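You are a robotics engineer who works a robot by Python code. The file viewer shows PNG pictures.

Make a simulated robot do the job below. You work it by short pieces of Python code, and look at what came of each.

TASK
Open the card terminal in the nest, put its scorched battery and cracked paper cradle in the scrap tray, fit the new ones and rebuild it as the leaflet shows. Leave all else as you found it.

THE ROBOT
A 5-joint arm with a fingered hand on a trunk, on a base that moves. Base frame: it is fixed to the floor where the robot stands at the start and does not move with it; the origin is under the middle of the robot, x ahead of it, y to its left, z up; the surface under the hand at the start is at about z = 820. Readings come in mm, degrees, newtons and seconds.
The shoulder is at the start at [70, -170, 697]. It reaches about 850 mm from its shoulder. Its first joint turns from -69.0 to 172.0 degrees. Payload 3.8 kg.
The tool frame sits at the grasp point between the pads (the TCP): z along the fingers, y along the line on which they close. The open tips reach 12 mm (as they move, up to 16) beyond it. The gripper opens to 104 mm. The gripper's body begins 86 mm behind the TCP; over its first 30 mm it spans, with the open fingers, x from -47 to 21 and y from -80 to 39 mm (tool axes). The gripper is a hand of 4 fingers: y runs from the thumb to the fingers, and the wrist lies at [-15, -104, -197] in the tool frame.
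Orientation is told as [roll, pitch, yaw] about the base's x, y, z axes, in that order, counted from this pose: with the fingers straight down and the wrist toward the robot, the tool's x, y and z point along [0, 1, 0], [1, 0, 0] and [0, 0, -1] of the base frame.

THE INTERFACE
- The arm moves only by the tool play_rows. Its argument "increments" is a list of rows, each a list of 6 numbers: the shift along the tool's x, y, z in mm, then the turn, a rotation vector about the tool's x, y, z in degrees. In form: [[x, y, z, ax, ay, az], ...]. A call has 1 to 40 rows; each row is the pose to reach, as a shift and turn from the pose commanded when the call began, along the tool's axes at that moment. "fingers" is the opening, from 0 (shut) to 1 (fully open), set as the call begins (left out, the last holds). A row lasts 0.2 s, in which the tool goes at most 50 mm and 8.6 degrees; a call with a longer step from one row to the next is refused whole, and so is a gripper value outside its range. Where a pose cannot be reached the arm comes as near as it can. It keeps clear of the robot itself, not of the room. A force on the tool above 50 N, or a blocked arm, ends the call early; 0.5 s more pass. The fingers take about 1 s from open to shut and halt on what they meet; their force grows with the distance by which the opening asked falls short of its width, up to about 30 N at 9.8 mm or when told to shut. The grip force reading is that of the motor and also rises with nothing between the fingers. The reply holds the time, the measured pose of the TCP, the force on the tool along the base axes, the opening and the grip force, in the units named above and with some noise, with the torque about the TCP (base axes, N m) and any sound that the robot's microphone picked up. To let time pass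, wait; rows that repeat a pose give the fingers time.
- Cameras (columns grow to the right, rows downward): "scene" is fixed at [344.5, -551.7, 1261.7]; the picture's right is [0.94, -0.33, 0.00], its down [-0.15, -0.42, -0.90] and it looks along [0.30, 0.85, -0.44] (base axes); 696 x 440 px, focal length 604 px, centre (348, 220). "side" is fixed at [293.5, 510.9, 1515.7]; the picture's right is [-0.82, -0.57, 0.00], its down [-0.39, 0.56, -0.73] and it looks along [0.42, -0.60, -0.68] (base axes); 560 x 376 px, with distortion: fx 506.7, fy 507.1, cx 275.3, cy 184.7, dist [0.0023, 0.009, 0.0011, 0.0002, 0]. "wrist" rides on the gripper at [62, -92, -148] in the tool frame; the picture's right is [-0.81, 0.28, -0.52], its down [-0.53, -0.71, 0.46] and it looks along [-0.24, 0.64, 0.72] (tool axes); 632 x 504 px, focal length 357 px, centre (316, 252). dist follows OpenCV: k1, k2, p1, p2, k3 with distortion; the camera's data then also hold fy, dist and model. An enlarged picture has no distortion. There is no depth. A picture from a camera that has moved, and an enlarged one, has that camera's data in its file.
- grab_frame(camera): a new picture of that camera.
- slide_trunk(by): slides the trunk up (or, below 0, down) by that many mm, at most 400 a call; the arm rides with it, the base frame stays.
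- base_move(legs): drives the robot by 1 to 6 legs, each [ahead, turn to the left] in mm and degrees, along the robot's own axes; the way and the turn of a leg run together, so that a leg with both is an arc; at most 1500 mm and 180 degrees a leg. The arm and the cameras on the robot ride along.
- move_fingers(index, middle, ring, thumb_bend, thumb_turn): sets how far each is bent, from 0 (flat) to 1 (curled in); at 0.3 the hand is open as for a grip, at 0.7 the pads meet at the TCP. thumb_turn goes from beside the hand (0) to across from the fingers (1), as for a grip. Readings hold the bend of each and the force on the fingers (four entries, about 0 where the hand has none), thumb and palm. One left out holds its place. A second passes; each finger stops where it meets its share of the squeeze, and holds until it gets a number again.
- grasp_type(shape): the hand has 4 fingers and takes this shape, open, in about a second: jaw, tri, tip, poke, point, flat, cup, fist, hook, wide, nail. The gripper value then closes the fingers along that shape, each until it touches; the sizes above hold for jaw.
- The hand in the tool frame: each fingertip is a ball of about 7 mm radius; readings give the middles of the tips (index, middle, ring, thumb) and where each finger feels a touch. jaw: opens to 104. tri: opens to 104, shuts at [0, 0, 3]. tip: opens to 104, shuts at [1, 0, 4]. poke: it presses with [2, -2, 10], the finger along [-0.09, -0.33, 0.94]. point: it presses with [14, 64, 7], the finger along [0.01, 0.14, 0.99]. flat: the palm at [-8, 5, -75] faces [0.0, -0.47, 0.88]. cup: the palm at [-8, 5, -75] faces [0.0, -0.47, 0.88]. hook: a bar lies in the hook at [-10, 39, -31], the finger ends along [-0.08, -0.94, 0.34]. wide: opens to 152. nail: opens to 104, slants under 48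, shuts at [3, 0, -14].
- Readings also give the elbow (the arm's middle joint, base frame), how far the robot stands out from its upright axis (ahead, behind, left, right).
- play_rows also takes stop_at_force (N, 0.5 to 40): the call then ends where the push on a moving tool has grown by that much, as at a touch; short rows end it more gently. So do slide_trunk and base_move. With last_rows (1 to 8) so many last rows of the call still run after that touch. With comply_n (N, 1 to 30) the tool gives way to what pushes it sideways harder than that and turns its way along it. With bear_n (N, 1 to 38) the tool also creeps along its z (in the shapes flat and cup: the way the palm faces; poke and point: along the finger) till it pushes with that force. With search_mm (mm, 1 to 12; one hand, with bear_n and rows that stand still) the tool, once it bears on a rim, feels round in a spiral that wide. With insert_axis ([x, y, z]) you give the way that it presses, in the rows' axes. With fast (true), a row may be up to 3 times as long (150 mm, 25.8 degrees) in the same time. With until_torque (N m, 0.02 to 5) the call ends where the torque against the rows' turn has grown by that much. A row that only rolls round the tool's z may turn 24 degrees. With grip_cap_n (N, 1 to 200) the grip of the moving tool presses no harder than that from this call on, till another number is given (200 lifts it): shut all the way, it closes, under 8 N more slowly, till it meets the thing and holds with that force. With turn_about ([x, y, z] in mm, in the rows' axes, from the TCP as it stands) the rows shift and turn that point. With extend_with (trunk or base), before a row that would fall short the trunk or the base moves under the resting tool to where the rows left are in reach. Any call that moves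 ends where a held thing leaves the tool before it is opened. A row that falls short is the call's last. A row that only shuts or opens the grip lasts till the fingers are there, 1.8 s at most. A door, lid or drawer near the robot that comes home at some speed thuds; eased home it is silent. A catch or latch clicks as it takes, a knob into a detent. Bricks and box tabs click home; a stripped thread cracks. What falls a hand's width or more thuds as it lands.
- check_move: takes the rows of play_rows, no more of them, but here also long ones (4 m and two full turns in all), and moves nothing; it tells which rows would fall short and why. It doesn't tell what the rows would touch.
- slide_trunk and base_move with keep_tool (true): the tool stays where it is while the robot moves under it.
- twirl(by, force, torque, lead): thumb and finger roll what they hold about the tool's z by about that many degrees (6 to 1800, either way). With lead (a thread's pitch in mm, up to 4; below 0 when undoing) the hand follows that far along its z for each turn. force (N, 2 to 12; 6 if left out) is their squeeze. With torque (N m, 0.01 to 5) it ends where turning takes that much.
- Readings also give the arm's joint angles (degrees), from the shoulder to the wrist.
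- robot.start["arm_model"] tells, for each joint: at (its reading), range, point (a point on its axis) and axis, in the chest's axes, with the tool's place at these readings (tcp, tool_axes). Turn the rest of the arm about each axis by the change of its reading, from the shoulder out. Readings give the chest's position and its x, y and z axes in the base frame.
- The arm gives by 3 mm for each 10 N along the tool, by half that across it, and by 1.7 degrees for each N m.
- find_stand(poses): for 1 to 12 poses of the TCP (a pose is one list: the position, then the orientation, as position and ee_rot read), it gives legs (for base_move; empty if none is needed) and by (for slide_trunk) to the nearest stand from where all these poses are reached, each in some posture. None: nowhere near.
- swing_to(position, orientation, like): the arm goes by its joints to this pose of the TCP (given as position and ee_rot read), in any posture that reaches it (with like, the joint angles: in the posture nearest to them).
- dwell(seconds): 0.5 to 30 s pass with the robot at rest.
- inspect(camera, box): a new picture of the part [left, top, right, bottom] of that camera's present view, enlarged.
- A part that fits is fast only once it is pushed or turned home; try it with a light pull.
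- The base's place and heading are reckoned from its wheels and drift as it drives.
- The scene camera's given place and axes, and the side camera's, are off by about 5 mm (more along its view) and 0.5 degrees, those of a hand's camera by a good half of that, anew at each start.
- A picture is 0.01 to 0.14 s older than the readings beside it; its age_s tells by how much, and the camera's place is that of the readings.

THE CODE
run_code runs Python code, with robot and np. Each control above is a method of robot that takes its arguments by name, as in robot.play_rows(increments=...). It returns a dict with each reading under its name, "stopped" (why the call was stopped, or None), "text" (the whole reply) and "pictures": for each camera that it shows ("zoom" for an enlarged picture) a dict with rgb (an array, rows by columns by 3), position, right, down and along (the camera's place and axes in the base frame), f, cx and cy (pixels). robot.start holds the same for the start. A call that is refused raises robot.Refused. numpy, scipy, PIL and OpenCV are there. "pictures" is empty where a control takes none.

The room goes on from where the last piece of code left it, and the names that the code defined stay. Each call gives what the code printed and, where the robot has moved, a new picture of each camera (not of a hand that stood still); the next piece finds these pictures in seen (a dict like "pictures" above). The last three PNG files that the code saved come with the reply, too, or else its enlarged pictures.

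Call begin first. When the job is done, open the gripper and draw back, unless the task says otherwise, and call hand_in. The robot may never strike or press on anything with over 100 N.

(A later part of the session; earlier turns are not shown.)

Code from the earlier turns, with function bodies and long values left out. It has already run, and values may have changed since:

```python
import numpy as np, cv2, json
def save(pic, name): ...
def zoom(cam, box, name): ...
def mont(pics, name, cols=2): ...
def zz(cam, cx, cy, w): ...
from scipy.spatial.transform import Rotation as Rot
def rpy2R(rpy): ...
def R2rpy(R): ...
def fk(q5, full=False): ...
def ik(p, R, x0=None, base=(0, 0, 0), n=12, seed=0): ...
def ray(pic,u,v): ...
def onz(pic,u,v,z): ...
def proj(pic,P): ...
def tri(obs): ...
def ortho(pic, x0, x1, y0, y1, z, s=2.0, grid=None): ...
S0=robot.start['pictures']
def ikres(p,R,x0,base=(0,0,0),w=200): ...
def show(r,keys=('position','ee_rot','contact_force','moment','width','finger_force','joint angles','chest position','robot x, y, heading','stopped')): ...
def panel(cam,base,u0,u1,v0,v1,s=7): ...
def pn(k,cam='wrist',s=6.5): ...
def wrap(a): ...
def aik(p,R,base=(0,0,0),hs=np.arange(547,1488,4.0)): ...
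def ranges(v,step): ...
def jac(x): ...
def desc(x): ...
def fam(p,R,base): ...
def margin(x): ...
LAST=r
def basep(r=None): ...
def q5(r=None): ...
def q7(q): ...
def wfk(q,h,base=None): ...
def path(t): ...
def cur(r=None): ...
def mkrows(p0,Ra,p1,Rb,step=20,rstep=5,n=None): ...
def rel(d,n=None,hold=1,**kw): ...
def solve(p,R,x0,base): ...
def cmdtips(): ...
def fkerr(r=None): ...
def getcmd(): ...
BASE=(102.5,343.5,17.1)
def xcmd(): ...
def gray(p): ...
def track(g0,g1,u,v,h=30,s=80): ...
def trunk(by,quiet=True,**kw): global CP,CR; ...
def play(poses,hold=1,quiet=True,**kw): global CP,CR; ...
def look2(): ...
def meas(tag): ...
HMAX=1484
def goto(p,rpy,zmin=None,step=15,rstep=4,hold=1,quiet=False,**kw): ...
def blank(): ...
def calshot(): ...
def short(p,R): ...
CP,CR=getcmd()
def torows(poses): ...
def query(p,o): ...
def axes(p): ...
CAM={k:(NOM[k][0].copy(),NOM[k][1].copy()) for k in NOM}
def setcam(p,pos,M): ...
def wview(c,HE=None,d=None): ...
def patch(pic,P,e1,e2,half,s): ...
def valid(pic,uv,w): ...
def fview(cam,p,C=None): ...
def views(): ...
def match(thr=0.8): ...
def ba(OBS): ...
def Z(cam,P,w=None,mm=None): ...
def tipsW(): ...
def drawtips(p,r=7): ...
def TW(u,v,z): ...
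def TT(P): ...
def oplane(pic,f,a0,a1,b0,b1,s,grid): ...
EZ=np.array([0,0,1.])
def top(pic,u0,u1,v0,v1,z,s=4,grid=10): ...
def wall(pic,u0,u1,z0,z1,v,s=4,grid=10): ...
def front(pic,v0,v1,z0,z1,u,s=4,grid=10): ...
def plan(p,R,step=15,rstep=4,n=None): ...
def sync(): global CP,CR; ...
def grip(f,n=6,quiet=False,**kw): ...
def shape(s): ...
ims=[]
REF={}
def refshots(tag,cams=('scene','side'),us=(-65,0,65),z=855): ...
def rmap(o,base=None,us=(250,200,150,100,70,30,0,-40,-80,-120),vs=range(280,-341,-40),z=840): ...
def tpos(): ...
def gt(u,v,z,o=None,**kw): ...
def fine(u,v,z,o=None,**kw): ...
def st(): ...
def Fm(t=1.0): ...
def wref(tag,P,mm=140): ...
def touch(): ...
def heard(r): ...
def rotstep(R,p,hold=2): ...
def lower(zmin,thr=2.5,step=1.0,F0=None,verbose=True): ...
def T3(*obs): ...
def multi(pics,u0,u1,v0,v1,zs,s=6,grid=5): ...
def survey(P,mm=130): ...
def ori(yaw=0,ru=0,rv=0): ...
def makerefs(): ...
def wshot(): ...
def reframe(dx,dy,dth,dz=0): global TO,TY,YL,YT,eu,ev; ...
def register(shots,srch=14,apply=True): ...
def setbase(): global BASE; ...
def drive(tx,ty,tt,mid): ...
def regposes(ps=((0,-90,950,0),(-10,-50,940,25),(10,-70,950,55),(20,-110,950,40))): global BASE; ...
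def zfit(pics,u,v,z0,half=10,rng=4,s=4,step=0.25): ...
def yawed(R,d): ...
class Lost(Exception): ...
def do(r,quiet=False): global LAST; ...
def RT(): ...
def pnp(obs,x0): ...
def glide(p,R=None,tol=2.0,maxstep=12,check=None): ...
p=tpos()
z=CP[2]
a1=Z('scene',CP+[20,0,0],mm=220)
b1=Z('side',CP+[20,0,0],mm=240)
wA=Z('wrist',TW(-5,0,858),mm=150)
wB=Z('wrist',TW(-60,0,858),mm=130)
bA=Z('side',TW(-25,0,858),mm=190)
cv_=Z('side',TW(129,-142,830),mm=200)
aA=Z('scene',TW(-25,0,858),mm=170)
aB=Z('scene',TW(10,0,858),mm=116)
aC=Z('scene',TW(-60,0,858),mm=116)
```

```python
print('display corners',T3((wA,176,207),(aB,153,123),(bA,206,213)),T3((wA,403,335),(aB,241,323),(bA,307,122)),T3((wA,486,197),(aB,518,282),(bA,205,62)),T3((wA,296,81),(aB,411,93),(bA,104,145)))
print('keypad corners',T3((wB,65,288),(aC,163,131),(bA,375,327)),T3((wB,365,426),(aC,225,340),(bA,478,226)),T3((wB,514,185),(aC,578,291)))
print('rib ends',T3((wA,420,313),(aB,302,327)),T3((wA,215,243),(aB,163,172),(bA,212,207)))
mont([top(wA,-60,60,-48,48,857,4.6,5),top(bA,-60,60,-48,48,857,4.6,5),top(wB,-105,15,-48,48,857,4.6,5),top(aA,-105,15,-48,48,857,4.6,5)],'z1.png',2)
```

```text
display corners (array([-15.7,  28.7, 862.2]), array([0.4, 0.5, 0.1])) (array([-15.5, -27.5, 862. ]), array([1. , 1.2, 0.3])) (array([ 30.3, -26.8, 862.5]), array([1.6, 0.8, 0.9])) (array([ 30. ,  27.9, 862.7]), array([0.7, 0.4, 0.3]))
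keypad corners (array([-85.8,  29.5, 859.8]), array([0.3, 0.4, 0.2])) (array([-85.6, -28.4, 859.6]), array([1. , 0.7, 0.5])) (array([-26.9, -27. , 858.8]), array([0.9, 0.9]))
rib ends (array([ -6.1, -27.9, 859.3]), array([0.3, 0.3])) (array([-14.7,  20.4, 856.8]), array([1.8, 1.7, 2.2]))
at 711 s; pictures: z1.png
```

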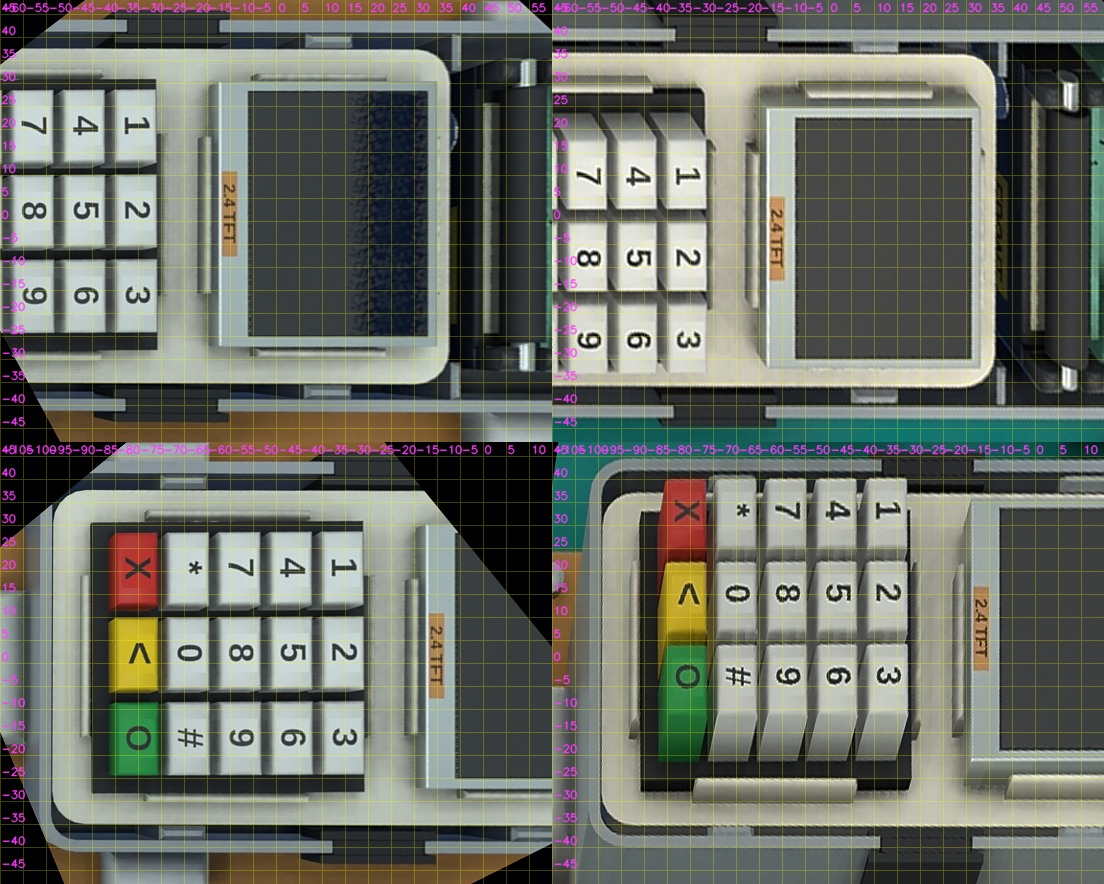

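```python
cands=[]
for cam in ('scene','side'):
    C=CAM[cam][0]
    for x in range(450,751,50):
        for y in range(-350,101,50):
            for z in (980,1040,1100):
                P=np.array([x,y,z],float); d=(C-P)/np.linalg.norm(C-P)
                uv=proj(setcam(S0[cam],*CAM[cam]),P); W,H=S0[cam]['rgb'].shape[1::-1]
                if not(60<uv[0]<W-60 and 60<uv[1]<H-50): continue
                for sg in (1,-1):
                    xt=sg*d; z0=-EZ-(-EZ@xt)*xt; z0/=np.linalg.norm(z0)
                    for a in (-20,0,20):
                        zt=Rot.from_rotvec(xt*np.radians(a)).apply(z0); R=np.array([xt,np.cross(zt,xt),zt]).T
                        s=fam(P,R,BASE)
                        if s is not None and margin(s)>4 and s[5]<1470: cands.append((np.linalg.norm(C-P),cam,P,R,s))
cands.sort(key=lambda c:c[0]); print(len(cands))
for c in cands[:8]+[c for c in cands if c[1]=='side'][:4]: print(round(c[0]),c[1],c[2],R2rpy(c[3]),c[4])
```

```text
258
376 scene [ 600. -300. 1100.] [-26.38 -18.06 -35.61] [ -22.46   67.32  103.43  -75.52   72.26 1469.  ]
378 scene [ 550. -300. 1040.] [-37.1  -16.19 -25.77] [ -46.46   85.52  111.72  -78.32   89.68 1405.08]
410 scene [ 600. -250. 1100.] [-24.08 -18.38 -31.02] [ -25.8    69.92  113.24  -78.45   75.48 1453.87]
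412 scene [ 550. -250. 1040.] [-33.73 -16.84 -21.7 ] [ -56.78   97.27  119.62  -81.54  105.42 1402.31]
428 scene [ 500. -250.  980.] [-40.67   0.   -25.19] [ -31.91   61.88  114.37  -85.46   54.79 1397.79]
437 scene [ 600. -250. 1040.] [-31.63 -17.22 -28.71] [ -20.84   68.6   115.44  -86.14   64.75 1366.49]
446 scene [ 550. -250.  980.] [-40.39 -15.49 -19.84] [ -46.79   89.35  122.45  -87.35   87.22 1315.41]
447 scene [ 600. -200. 1100.] [-22.   -18.65 -27.36] [ -24.96   69.81  122.34  -83.13   74.27 1432.05]
607 side [ 450.  100. 1100.] [42.91  0.   20.55] [ -54.     85.23  128.72    1.62  103.32 1461.19]
607 side [ 450.  100. 1100.] [44.69 14.51 34.47] [ -54.45  111.32  125.1    13.04  121.9  1435.94]
621 side [ 500.  100. 1100.] [ 43.43 -14.81  12.74] [ -45.74   69.43  126.03    2.55   92.36 1447.92]
621 side [ 500.  100. 1100.] [41.66  0.   26.34] [ -46.74   98.17  125.43    7.88  113.63 1420.28]
at 711 s; pictures: none, as the robot has not moved
```

```python
cc=[c for c in cands if c[1]=='scene' and abs(R2rpy(c[3])[1])<1 and c[0]<570 and c[4][5]<1450]
cc.sort(key=lambda c:abs(R2rpy(c[3])[0])); c=cc[0]; print(c[0],c[2],R2rpy(c[3]),c[4])
goto(c[2],c[3],zmin=980); sync(); st()
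def toolview(cam='scene',y0=-65,y1=65,z0=-35,z1=15,s=4.5,x=0):
    Rw=Rot.from_matrix([CR,cur()[1],cur()[1]]).mean().as_matrix(); pw=0.6*CP+0.4*cur()[0]
    p=Z(cam,pw+Rw@[x,(y0+y1)/2,(z0+z1)/2],mm=(y1-y0)*1.12)
    im=oplane(p,lambda a,b:pw+Rw[:,0]*x+a*Rw[:,1]-b*Rw[:,2],y0,y1,-z1,-z0,s,10)
    for t in np.array(LAST['fingertips'])[[0,3]]:
        cv2.circle(im,(int((t[1]-y0)*s),int((t[2]-z0)*s)),int(7*s),(255,0,0),1,cv2.LINE_AA)
    cv2.putText(im,'%s %.0f'%(LAST['shape'],LAST['width']),(im.shape[1]//2-30,30),0,0.5,(255,255,255),1,cv2.LINE_AA)
    return im
ims=[]; HG={}
for s,fs in (('tip',(0.72,0.55,0.25)),('nail',(0.6,0.55,0.51,0.46,0.25))):
    shape(s)
    for f in fs:
        r=grip(f,quiet=True,grip_cap_n=200); ims.append(toolview()); HG[s,f]=r['fingertips']; print(s,f,r['width'],r['fingertips'][0],r['fingertips'][3])
mont(ims,'z1.png',2)
```

```text
513.4906219983098 [ 500. -100. 1040.] [-25.21   0.   -17.29] [ -26.49   50.44  136.89  -95.46   48.42 1421.2 ]
Traceback (most recent call last):
  File "code71", line 4, in <module>
    goto(c[2],c[3],zmin=980); sync(); st()
    ~~~~^^^^^^^^^^^^^^^^^^^^
  File "code23", line 9, in goto
    pl=plan(p,R,step,rstep); zs=np.array([q[0][2] for q in pl]); h=xcmd()[5]
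  File "code29", line 29, in plan
    if x is None or (x[:5]<LO-1).any() or (x[:5]>HI+1).any(): raise Exception('unreachable at %s %s %s'%(pk,R2rpy(Rk),x))
                                                              ^^^^^^^^^^^^^^^^^^^^^^^^^^^^^^^^^^^^^^^^^^^^^^^^^^^^^^^^^^^
Exception: unreachable at [532.35 -54.16 979.96] [-16.5    3.15   4.16] [ -68.49  125.78  132.5   -62.83  122.39 1382.94]
at 711 s; pictures: none, as the robot has not moved
```

```python
def jgo(p,R,zmin=930,xt=None):
    x1=fam(p,R,BASE) if xt is None else xt; x0=xcmd(); n=int(np.ceil(np.abs(x1[:5]-x0[:5]).max()/2.0))+1
    ps=[wfk(x0[:5]+(x1[:5]-x0[:5])*k/n,x0[5],BASE)[:2] for k in range(1,n+1)]
    low=min(min((q[0]+q[1]@t)[2] for t in ([0,65,10],[0,-65,10],[-30,60,5])) for q in ps); up=zmin-low
    print('path x range',min(q[0][0] for q in ps).round(),max(q[0][0] for q in ps).round(),'low',low.round())
    if up>0:
        assert x0[5]+up<HMAX,'too high'
        trunk(up); ps=[(q[0]+[0,0,up],q[1]) for q in ps]
    play(ps); sync()
    dz=min(p[2]-CP[2],HMAX-xcmd()[5])
    if abs(dz)>0.2: trunk(dz)
cc=[c for c in cands if c[1]=='scene' and abs(R2rpy(c[3])[1])<1 and c[0]<570 and c[4][5]<1450 and c[4][2]<125 and c[2][0]>=550]
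cc.sort(key=lambda c:abs(R2rpy(c[3])[0])); c=cc[0]; print(c[0],c[2],R2rpy(c[3]),c[4])
jgo(c[2],c[3],zmin=950); st()
def toolview(cam='scene',y0=-65,y1=65,z0=-35,z1=15,s=4.5,x=0):
    Rw=Rot.from_matrix([CR,cur()[1],cur()[1]]).mean().as_matrix(); pw=0.6*CP+0.4*cur()[0]
    p=Z(cam,pw+Rw@[x,(y0+y1)/2,(z0+z1)/2],mm=(y1-y0)*1.12)
    im=oplane(p,lambda a,b:pw+Rw[:,0]*x+a*Rw[:,1]-b*Rw[:,2],y0,y1,-z1,-z0,s,10)
    for t in np.array(LAST['fingertips'])[[0,3]]:
        cv2.circle(im,(int((t[1]-y0)*s),int((t[2]-z0)*s)),int(7*s),(255,0,0),1,cv2.LINE_AA)
    cv2.putText(im,'%s %.0f'%(LAST['shape'],LAST['width']),(im.shape[1]//2-30,30),0,0.5,(255,255,255),1,cv2.LINE_AA)
    return im
ims=[]; HG={}
for s,fs in (('tip',(0.72,0.55,0.25)),('nail',(0.6,0.55,0.51,0.46,0.25))):
    shape(s)
    for f in fs:
        r=grip(f,quiet=True,grip_cap_n=200); ims.append(toolview()); HG[s,f]=r['fingertips']; print(s,f,r['width'],r['fingertips'][0],r['fingertips'][3])
mont(ims,'z1.png',2)
```

```text
Traceback (most recent call last):
  File "code72", line 14, in <module>
    cc.sort(key=lambda c:abs(R2rpy(c[3])[0])); c=cc[0]; print(c[0],c[2],R2rpy(c[3]),c[4])
                                                 ~~^^^
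IndexError: list index out of range
at 711 s; pictures: none, as the robot has not moved
```

```python
cc=[c for c in cands if c[1]=='scene' and c[0]<600 and c[4][5]<1455 and c[4][2]<130]
cc.sort(key=lambda c:abs(R2rpy(c[3])[0])+abs(R2rpy(c[3])[1])*0.5)
for c in cc[:5]: print(round(c[0]),c[2],R2rpy(c[3]),c[4])
c=cc[0]; jgo(c[2],c[3],zmin=950); st()
def toolview(cam='scene',y0=-65,y1=65,z0=-35,z1=15,s=4.5,x=0):
    Rw=Rot.from_matrix([CR,cur()[1],cur()[1]]).mean().as_matrix(); pw=0.6*CP+0.4*cur()[0]
    p=Z(cam,pw+Rw@[x,(y0+y1)/2,(z0+z1)/2],mm=(y1-y0)*1.12)
    im=oplane(p,lambda a,b:pw+Rw[:,0]*x+a*Rw[:,1]-b*Rw[:,2],y0,y1,-z1,-z0,s,10)
    for t in np.array(LAST['fingertips'])[[0,3]]:
        cv2.circle(im,(int((t[1]-y0)*s),int((t[2]-z0)*s)),int(7*s),(255,0,0),1,cv2.LINE_AA)
    cv2.putText(im,'%s %.0f'%(LAST['shape'],LAST['width']),(im.shape[1]//2-30,30),0,0.5,(255,255,255),1,cv2.LINE_AA)
    return im
ims=[]; HG={}
for s,fs in (('tip',(0.72,0.55,0.25)),('nail',(0.6,0.55,0.51,0.46,0.25))):
    shape(s)
    for f in fs:
        r=grip(f,quiet=True,grip_cap_n=200); ims.append(toolview()); HG[s,f]=r['fingertips']; print(s,f,r['width'],r['fingertips'][0],r['fingertips'][3])
mont(ims,'z1.png',2)
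```

```text
447 [ 600. -200. 1100.] [-22.   -18.65 -27.36] [ -24.96   69.81  122.34  -83.13   74.27 1432.05]
410 [ 600. -250. 1100.] [-24.08 -18.38 -31.02] [ -25.8    69.92  113.24  -78.45   75.48 1453.87]
463 [ 500. -200.  980.] [-36.97   0.   -21.9 ] [ -31.71   60.68  123.53  -89.85   54.19 1381.44]
449 [ 550. -200. 1040.] [-30.72 -17.37 -18.64] [ -60.71  104.84  127.23  -86.39  113.82 1392.27]
437 [ 600. -250. 1040.] [-31.63 -17.22 -28.71] [ -20.84   68.6   115.44  -86.14   64.75 1366.49]
path x range 599.0 663.0 low 952.0
T cmd [  23.04 -167.49 1100.  ] [-21.99 -18.65 -27.37] read [  22.32 -167.75 1099.2 ] [-21.8, -18.8, -27.3] F [-0.1, -0.1, -0.4] w 35.8 
tip 0.72 71.8 [-0.6, 44.2, 4.0] [0.3, -46.1, 2.4]
tip 0.55 54.9 [-0.6, 35.2, 3.7] [-0.1, -35.5, 3.1]
tip 0.25 26.2 [-0.1, 19.0, 3.9] [0.4, -20.9, 2.8]
nail 0.6 62.4 [-0.4, 37.5, -3.4] [0.1, -39.2, -3.3]
nail 0.55 57.0 [-0.4, 35.6, -7.1] [-0.1, -36.3, -7.6]
nail 0.51 53.2 [-0.7, 33.5, -10.4] [0.0, -33.6, -10.7]
nail 0.46 47.5 [0.5, 31.2, -14.8] [0.5, -31.3, -14.8]
nail 0.25 25.6 [1.8, 20.0, -13.4] [2.3, -20.4, -14.9]
at 738 s; pictures: scene, wrist, side, z1.png
```

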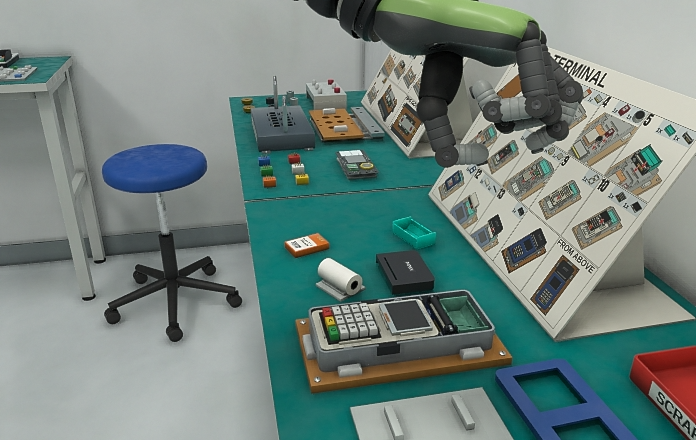

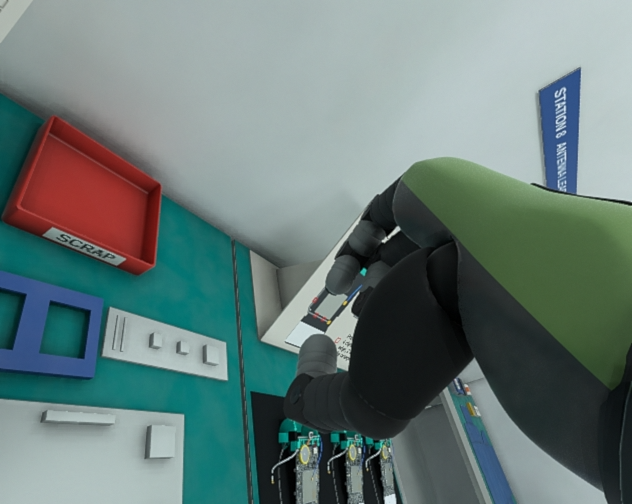

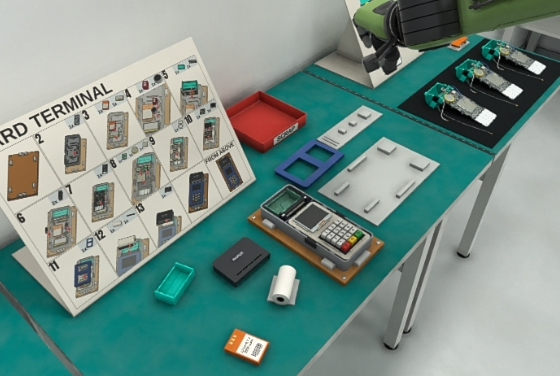

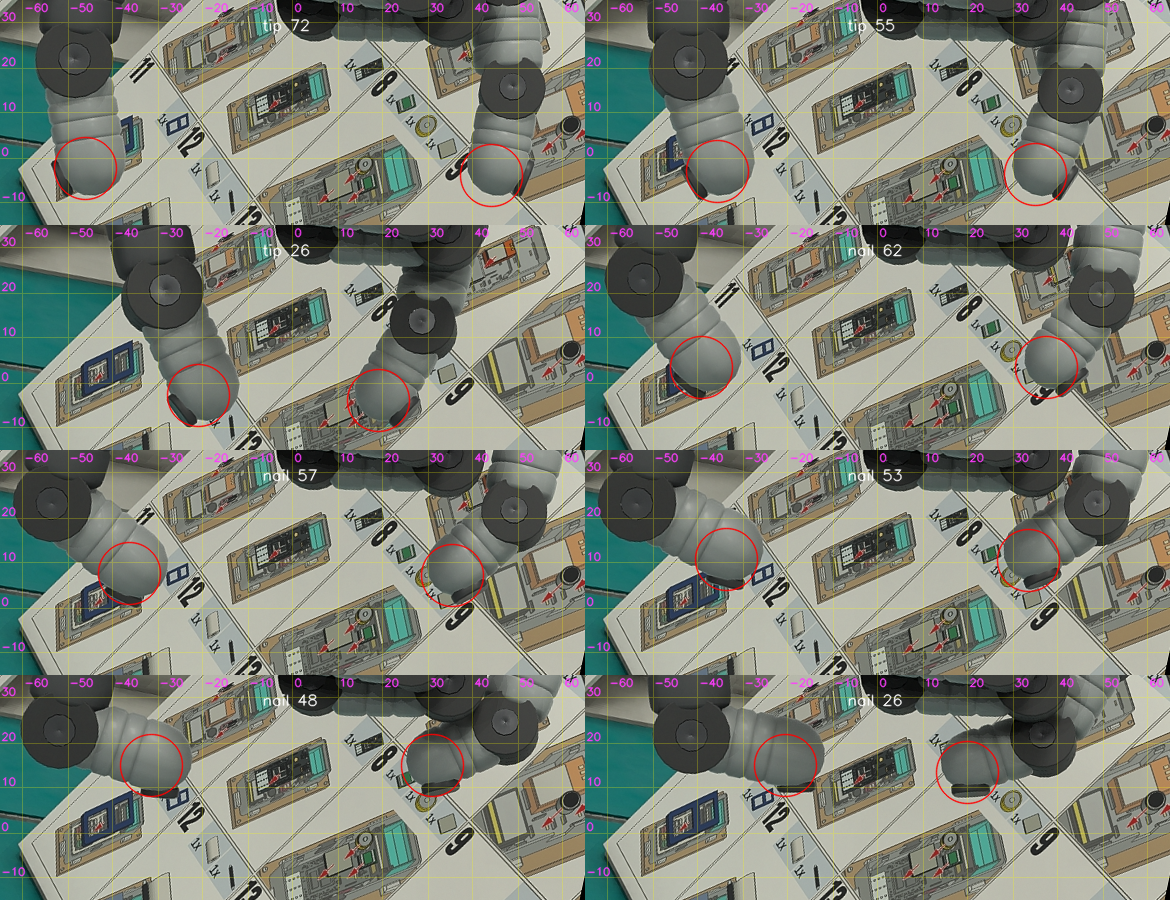

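```python
shape('tri'); grip(0.56,quiet=True)
jgo(TW(-56.5,0,950),ori(60),zmin=930)
OT=ori(90,0.7)
fine(-56.5,0.4,885,OT,zmin=915)
trunk(873-CP[2],stop_at_force=3); grip(0.5); F0=Fm(1)
lower(867.5,thr=3.5,step=1.2,F0=F0); print(touch())
grip(0,grip_cap_n=5); print(Fm(0.5),touch())
g=wref('key0',TW(-56.5,0,865),mm=120)
hs=heard(trunk(5)); print(Fm(0.5),touch(),LAST['width'])
mont([g['sc'],g['sd'],Z('scene',TW(-56.5,0,865),mm=150),Z('side',TW(-56.5,0,865),mm=175)],'z1.png')
```

```text
path x range 539.0 630.0 low 1014.0
T cmd [-56.53   0.45 884.77] [ 0.02 -0.71 83.72] read [-57.03  -0.41 884.3 ] [-0.1, -0.6, 83.6] F [-0.1, 0.2, 0.8] w 57.2 
w 51.6 f 0.0 [0.0, 0.1, 0.1, 0.0, 0.0, 0.1] tips [[7.8, 32.3, 5.0], [-8.9, 32.4, 3.6], [-24.0, -7.6, -54.9], [-0.2, -34.2, 3.5]] F [-0.6, -0.3, -0.1]
  z 871.8 [-0.3  0.1  0.4] [0.02, 0.01, 0.03]
  z 870.6 [ 0.2 -0.5  0.7] [0.0, 0.01, 0.02]
  z 869.4 [ 0.2 -0.1 -0.2] [0.0, 0.01, 0.0]
  z 868.2 [-1.   0.4  0. ] [0.03, 0.02, 0.02]
  z 867.5 [1.1 1.  1.7] [0.1, -0.06, -0.03]
 [-, [-7.6, 30.8, 9.9], -, [-0.7, -30.0, 8.9]]
w 46.5 f 4.9 [4.0, 3.5, 0.1, 0.1, 5.2, 0.0] tips [[8.3, 30.8, 3.8], [-9.2, 31.6, 4.3], [-24.3, -6.7, -63.1], [0.3, -31.7, 3.1]] F [-0.1, 1.2, 3.8]
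[0.3 0.3 3.5]  [[9.6, 27.7, 6.8], [-5.5, 30.4, 11.6], -, [0.1, -26.5, 5.2]]
[-0.7  0.1 -0.9]  [[9.0, 25.1, 4.5], [-8.9, 25.1, 4.9], -, [-0.2, -24.5, 2.6]] 45.3
at 771 s; pictures: scene, wrist, side, z1.png
```

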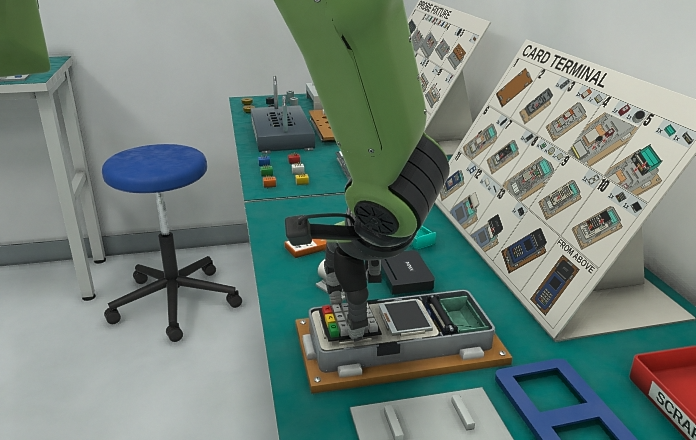

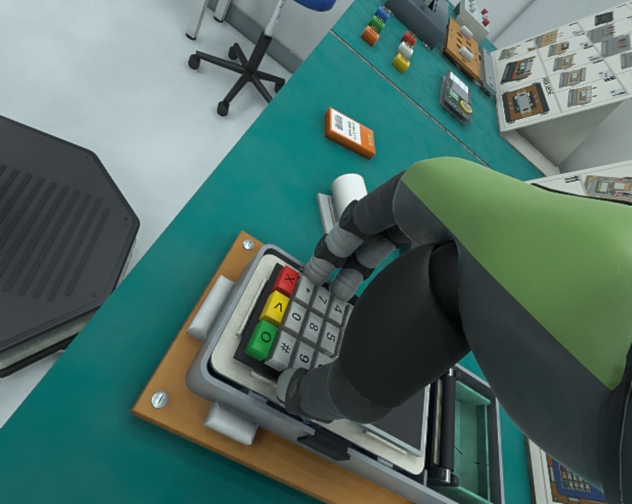

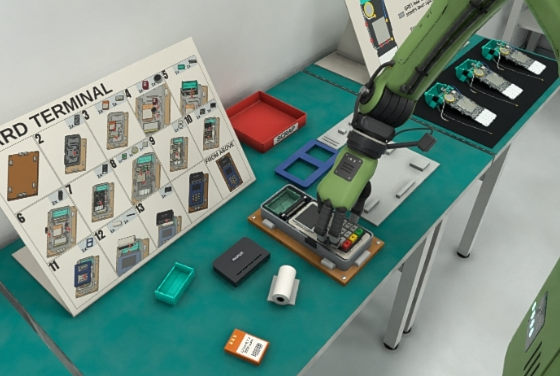

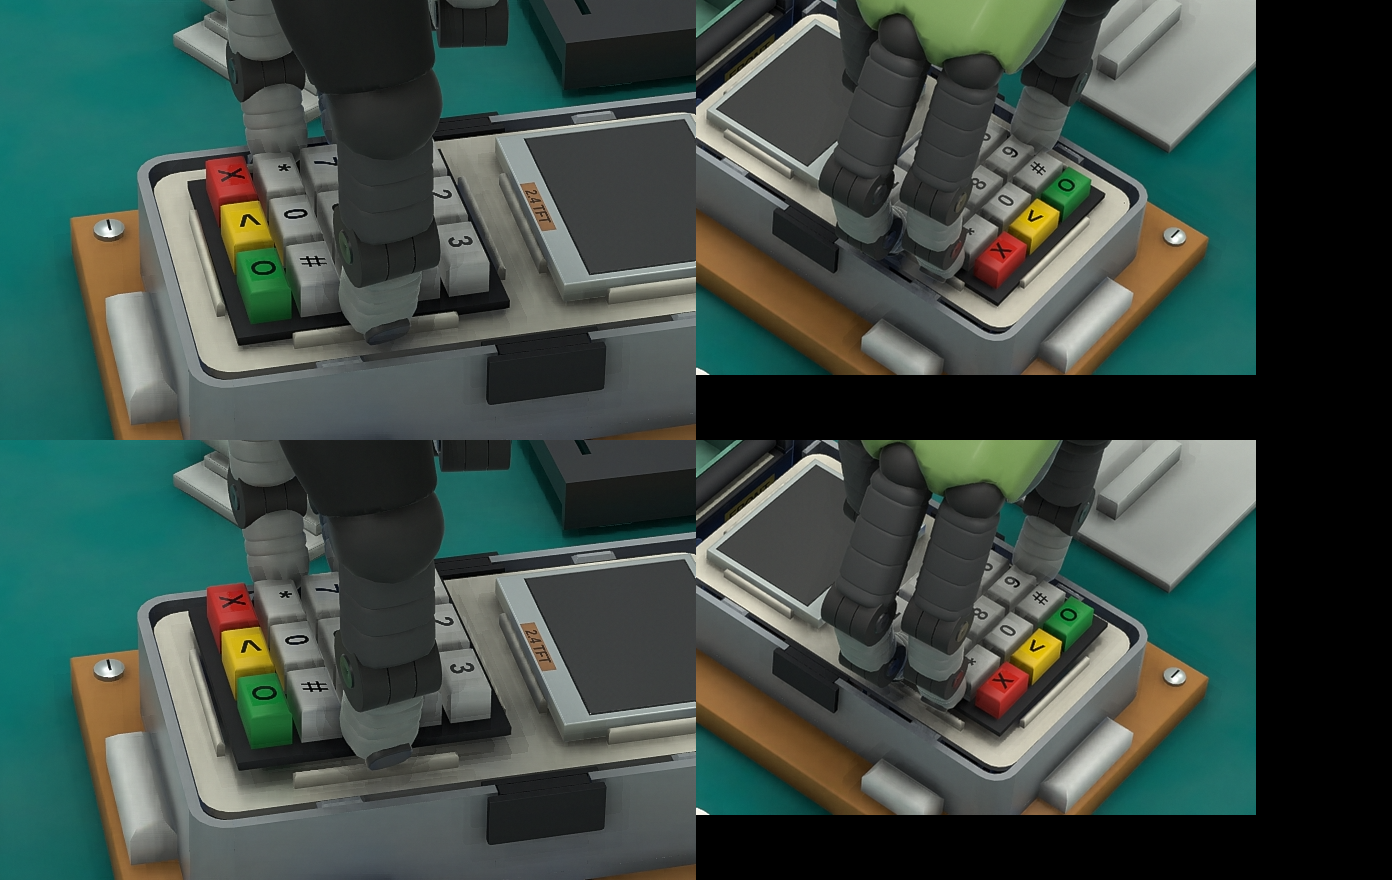

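```python
def carry(u,v,z,R,zmin,step=28,rstep=6):
    t0=LAST['time']; goto(TW(u,v,z),R,zmin=zmin,step=step,rstep=rstep,hold=0,quiet=True); print('carried in %.1f s'%(LAST['time']-t0),touch(),LAST['width'])
OKP=yawed(OT,-45)
print(fam(TW(-46,-295,845),OKP,BASE)); plan(TW(-46,-295,845),OKP)
trunk(14)
carry(-46,-295,853,OKP,zmin=884); sync(); st()
a1=Z('side',CP,mm=150)
F0=np.array([0,0,-0.2]); trunk(846.3-CP[2],stop_at_force=2); lower(843,thr=1.8,step=1.0,F0=F0)
mont([a1,Z('side',CP,mm=150),Z('wrist',CP,mm=130)],'z1.png',2)
```

```text
[ -56.4    88.32   58.68   48.44   64.76 1262.79]
carried in 6.5 s  [[7.7, 24.8, 4.1], [-9.1, 24.6, 4.1], -, [-0.3, -25.2, 3.0]] 45.5
T cmd [ -46.21 -295.1   852.71] [ 0.05 -0.73 38.74] read [ -46.71 -295.85  853.8 ] [0.1, -0.7, 38.9] F [-0.6, -0.1, 0.2] w 45.5 
  z 845.3 [-0.5  0.1  0.4] [0.0, 0.01, 0.01]
  z 844.3 [-0.4  0.   2. ] [-0.01, 0.01, 0.01]
at 782 s; pictures: scene, wrist, side, z1.png
```

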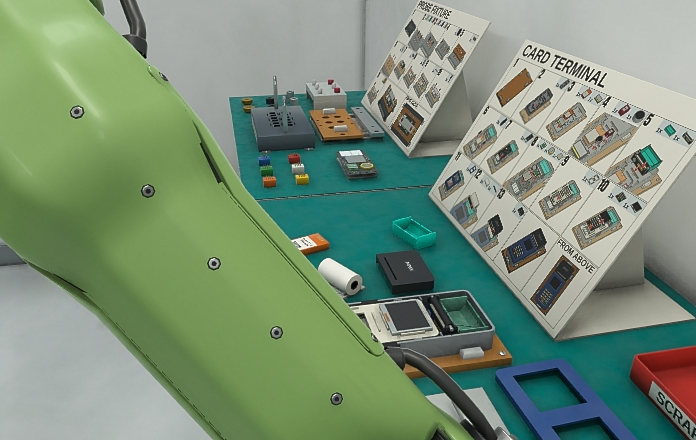

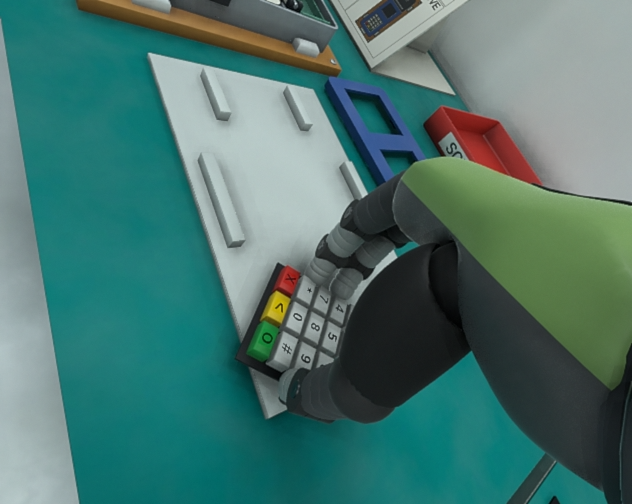

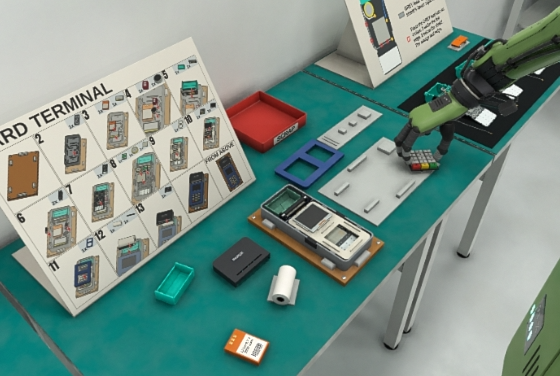

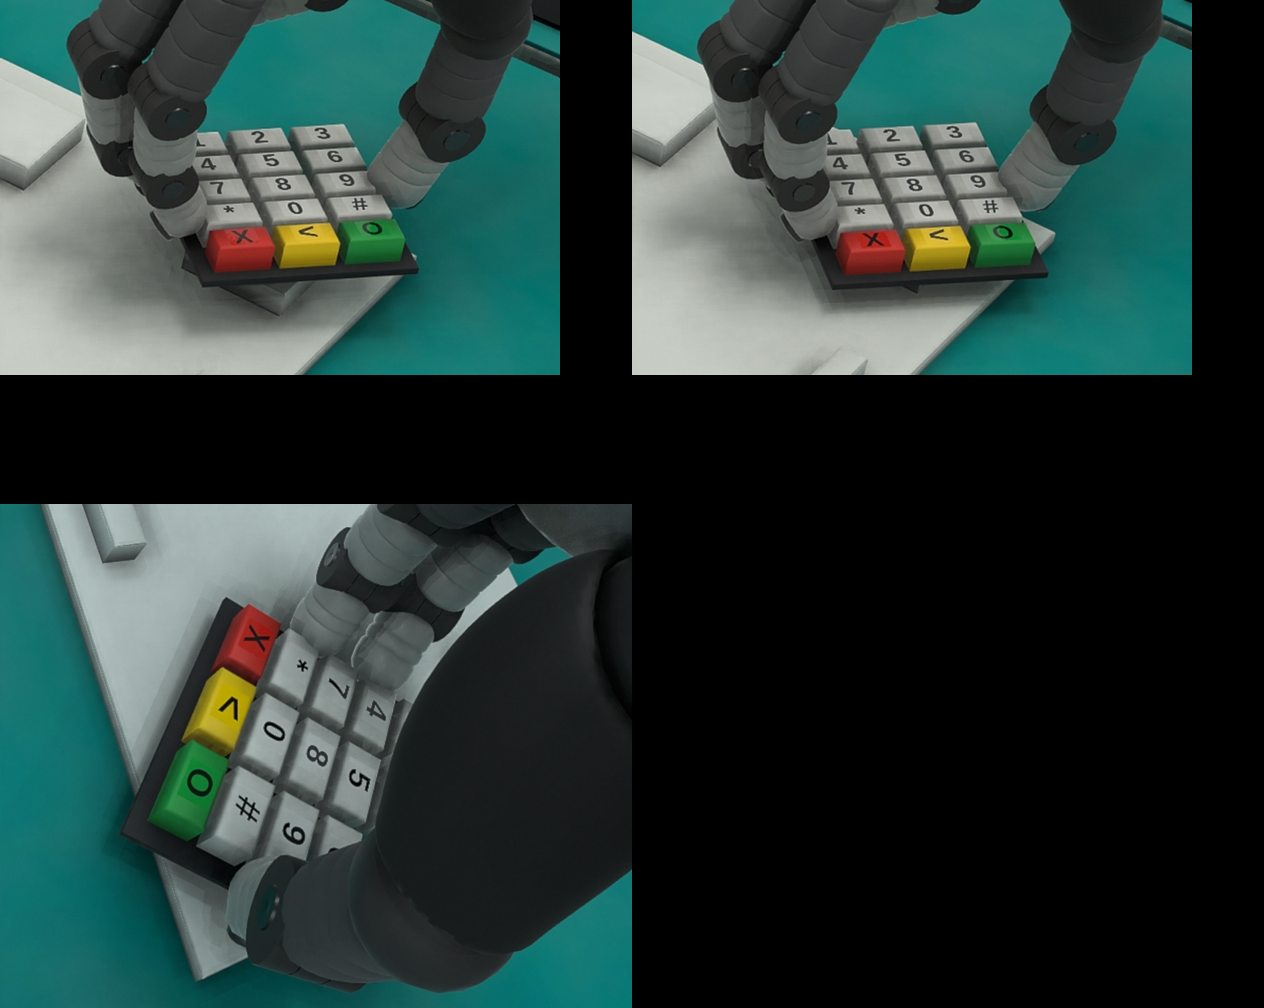

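```python
grip(0.58); trunk(60); KEYPARK=(-46.2,-295.1,844.3,OKP)
kp=Z('side',TW(-46,-295,840),mm=130)
gt(-30,-70,925,ori(0),zmin=905); sync()
wA=Z('wrist',TW(-45,0,852),mm=120); bA=Z('side',TW(-45,0,855),mm=150)
gt(-10,60,980,ori(50),zmin=925); sync()
aA=Z('scene',TW(-45,0,855),mm=130)
mont([wA,aA,bA,kp],'z1.png')
```

```text
w 60.9 f 0.1 [0.0, 0.1, 0.0, 0.0, 0.0, 0.1] tips [[7.7, 37.2, 4.0], [-9.4, 36.9, 4.7], [-24.7, -6.8, -55.3], [0.1, -38.4, 3.2]] F [0.1, -0.5, 0.3]
at 798 s; pictures: scene, wrist, side, z1.png
```

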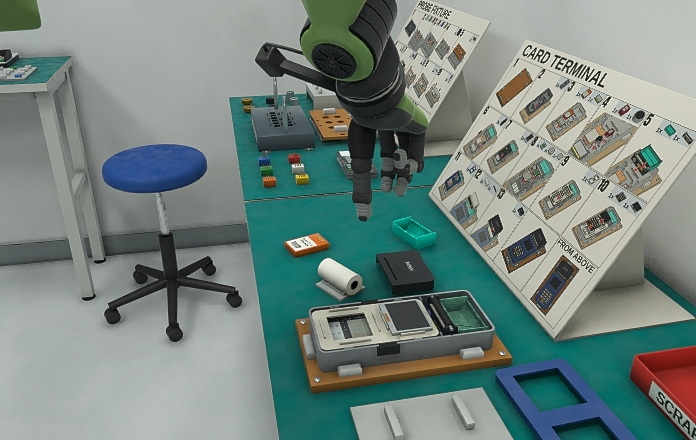

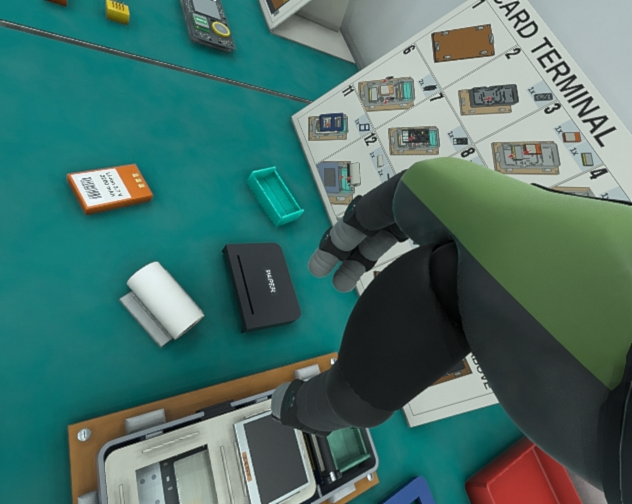

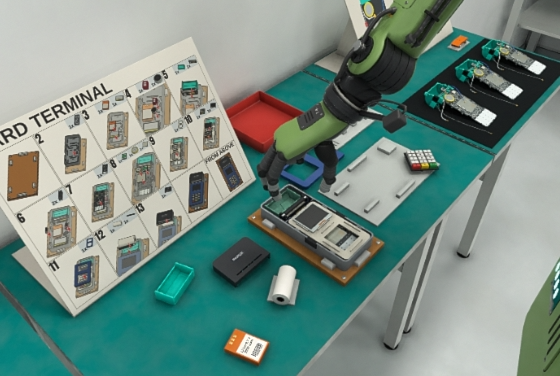

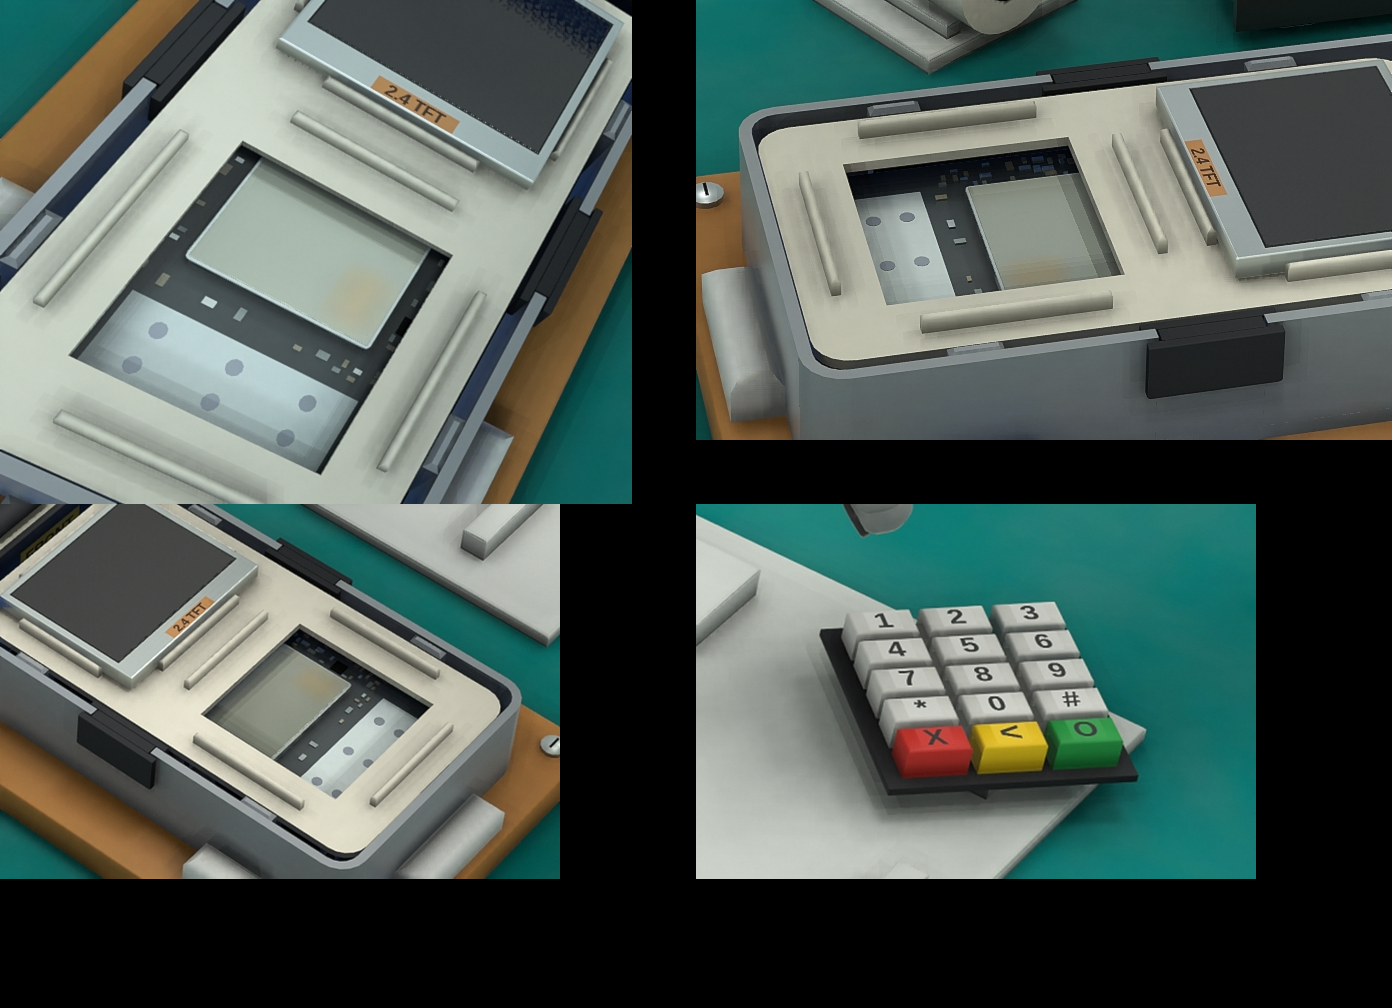

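```python
print('window',T3((wA,242,142),(aA,374,138),(bA,201,211)),T3((wA,452,256),(aA,427,274),(bA,300,121)),T3((wA,321,474),(aA,191,304),(bA,432,201)),T3((wA,69,355),(aA,147,165),(bA,335,294)))
print('shield corners',T3((wA,186,257),(aA,270,186)),T3((wA,372,348),(bA,350,177)))
print('pad corner',T3((wA,133,291),(aA,225,192)),T3((wA,359,403),(bA,396,195)),'dot',T3((wA,158,330),(aA,211,217)))
mont([top(wA,-100,10,-45,45,857.8,5,5),top(wA,-100,10,-45,45,848,5,5)],'z1.png',2)
```

```text
window (array([-35. ,  22.1, 856.9]), array([0.2, 0.3, 0.2])) (array([-35.4, -21.8, 857.1]), array([0.1, 0. , 0.1])) (array([-79. , -21.6, 857.2]), array([0.1, 0.1, 0.1])) (array([-79. ,  22.1, 857.3]), array([0.2, 0.2, 0.3]))
shield corners (array([-56.1,  18. , 851.6]), array([0.1, 0.1])) (array([-55.5, -18.2, 851.9]), array([0.2, 0.2]))
pad corner (array([-64.2,  21.8, 848.7]), array([0.2, 0.2])) (array([-66.4, -21.8, 850.9]), array([1.4, 1.4])) dot (array([-68.2,  14.5, 848.8]), array([0., 0.]))
at 798 s; pictures: z1.png
```

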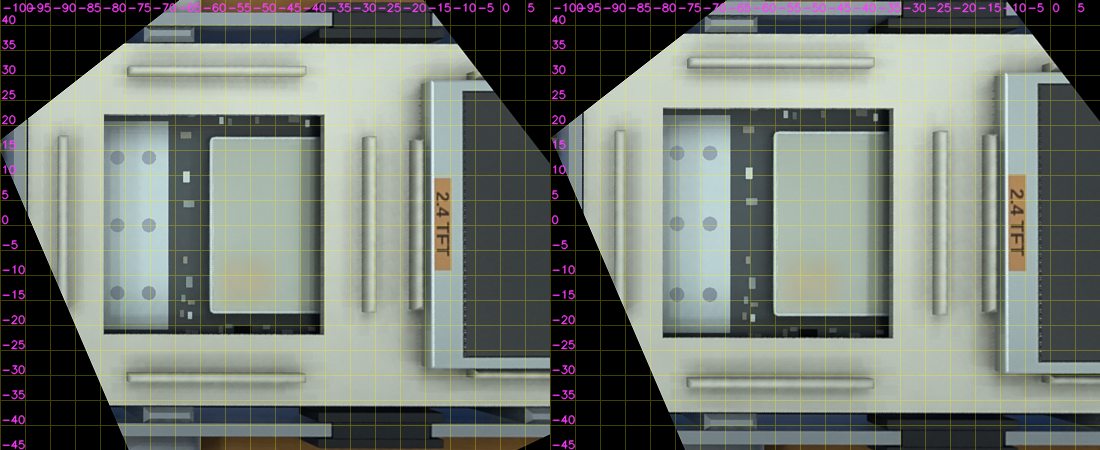

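```python
OL=ori(0)
for uv in ((7.3,0),(34.5,-295),(-22,0),(-5,-209),(-5,-124)): 
    s=fam(TW(*uv,852),OL,BASE); print(uv,None if s is None else desc(s)[:140])
shape('nail'); grip(0.45,grip_cap_n=200)
fine(7.3,-0.4,872,OL,zmin=900)
trunk(855-CP[2],stop_at_force=3); st()
r=grip(0.425)
def uview(v=0,u0=-50,u1=70,z0=845,z1=890,s=5,cam='scene'):
    return wall(Z(cam,TW((u0+u1)/2,v,(z0+z1)/2),mm=(u1-u0)*1.1),u0,u1,z0,z1,v,s,5)
mont([uview(),uview(cam='side')],'z1.png',2); save(Z('wrist',TW(7,0,862),mm=100),'z2.png')
```

```text
(7.3, 0) [ -61.65  127.53  123.63  -45.88  141.26 1237.56] dh/dxy [ 0.08 -0.14] dh/drpy [-1.72  6.61 -2.5 ] dq/dmm 0.27 elbow [ 266.07 -438.71 1309.8
(34.5, -295) [ -54.67   93.25   71.87    8.43  106.38 1270.75] dh/dxy [-0.74  0.55] dh/drpy [-1.63 -0.26 -0.9 ] dq/dmm 0.22 elbow [ 102.85 -508.43 1257.8
(-22, 0) [ -60.15  121.65  129.18  -50.58  135.25 1233.9 ] dh/dxy [ 0.05 -0.32] dh/drpy [-0.29  5.92 -1.45] dq/dmm 0.32 elbow [ 239.25 -458.48 1296.9
(-5, -209) [ -53.76   87.89   91.49  -11.18  100.95 1310.18] dh/dxy [-0.74  0.1 ] dh/drpy [-0.12 -1.04  0.05] dq/dmm 0.23 elbow [  77.46 -508.74 1279.0
(-5, -124) [ -55.04   95.4   107.78  -27.51  108.57 1287.01] dh/dxy [-0.64 -0.24] dh/drpy [1.12 0.46 0.45] dq/dmm 0.30 elbow [ 113.19 -507.46 1281.17]
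w 46.6 f 0.1 [0.0, 0.0, 0.0, 0.0, 0.0, 0.0] tips [[1.1, 29.6, -14.4], [-9.3, -4.5, -47.4], [-24.7, -6.8, -55.3], [0.9, -31.2, -15.2]] F [-0.3, -0.3, -0.6]
T cmd [  7.27  -0.34 872.36] [-0.01 -0.01 -6.26] read [  6.69   0.15 872.1 ] [-0.1, 0.2, -6.2] F [0.9, 0.0, 0.0] w 46.6 
T cmd [  7.27  -0.34 855.  ] [-0.01 -0.01 -6.26] read [  8.21  -0.89 855.6 ] [0.0, 0.1, -6.1] F [-0.7, 0.2, -1.2] w 46.6 
w 43.7 f 0.0 [0.1, 0.0, 0.0, 0.0, 0.1, 0.0] tips [[0.7, 29.4, -14.3], [-9.3, -4.5, -47.4], [-25.6, -6.6, -55.5], [1.0, -30.1, -14.7]] F [-0.2, 0.8, -0.6]
at 813 s; pictures: scene, wrist, side, z1.png, z2.png
```

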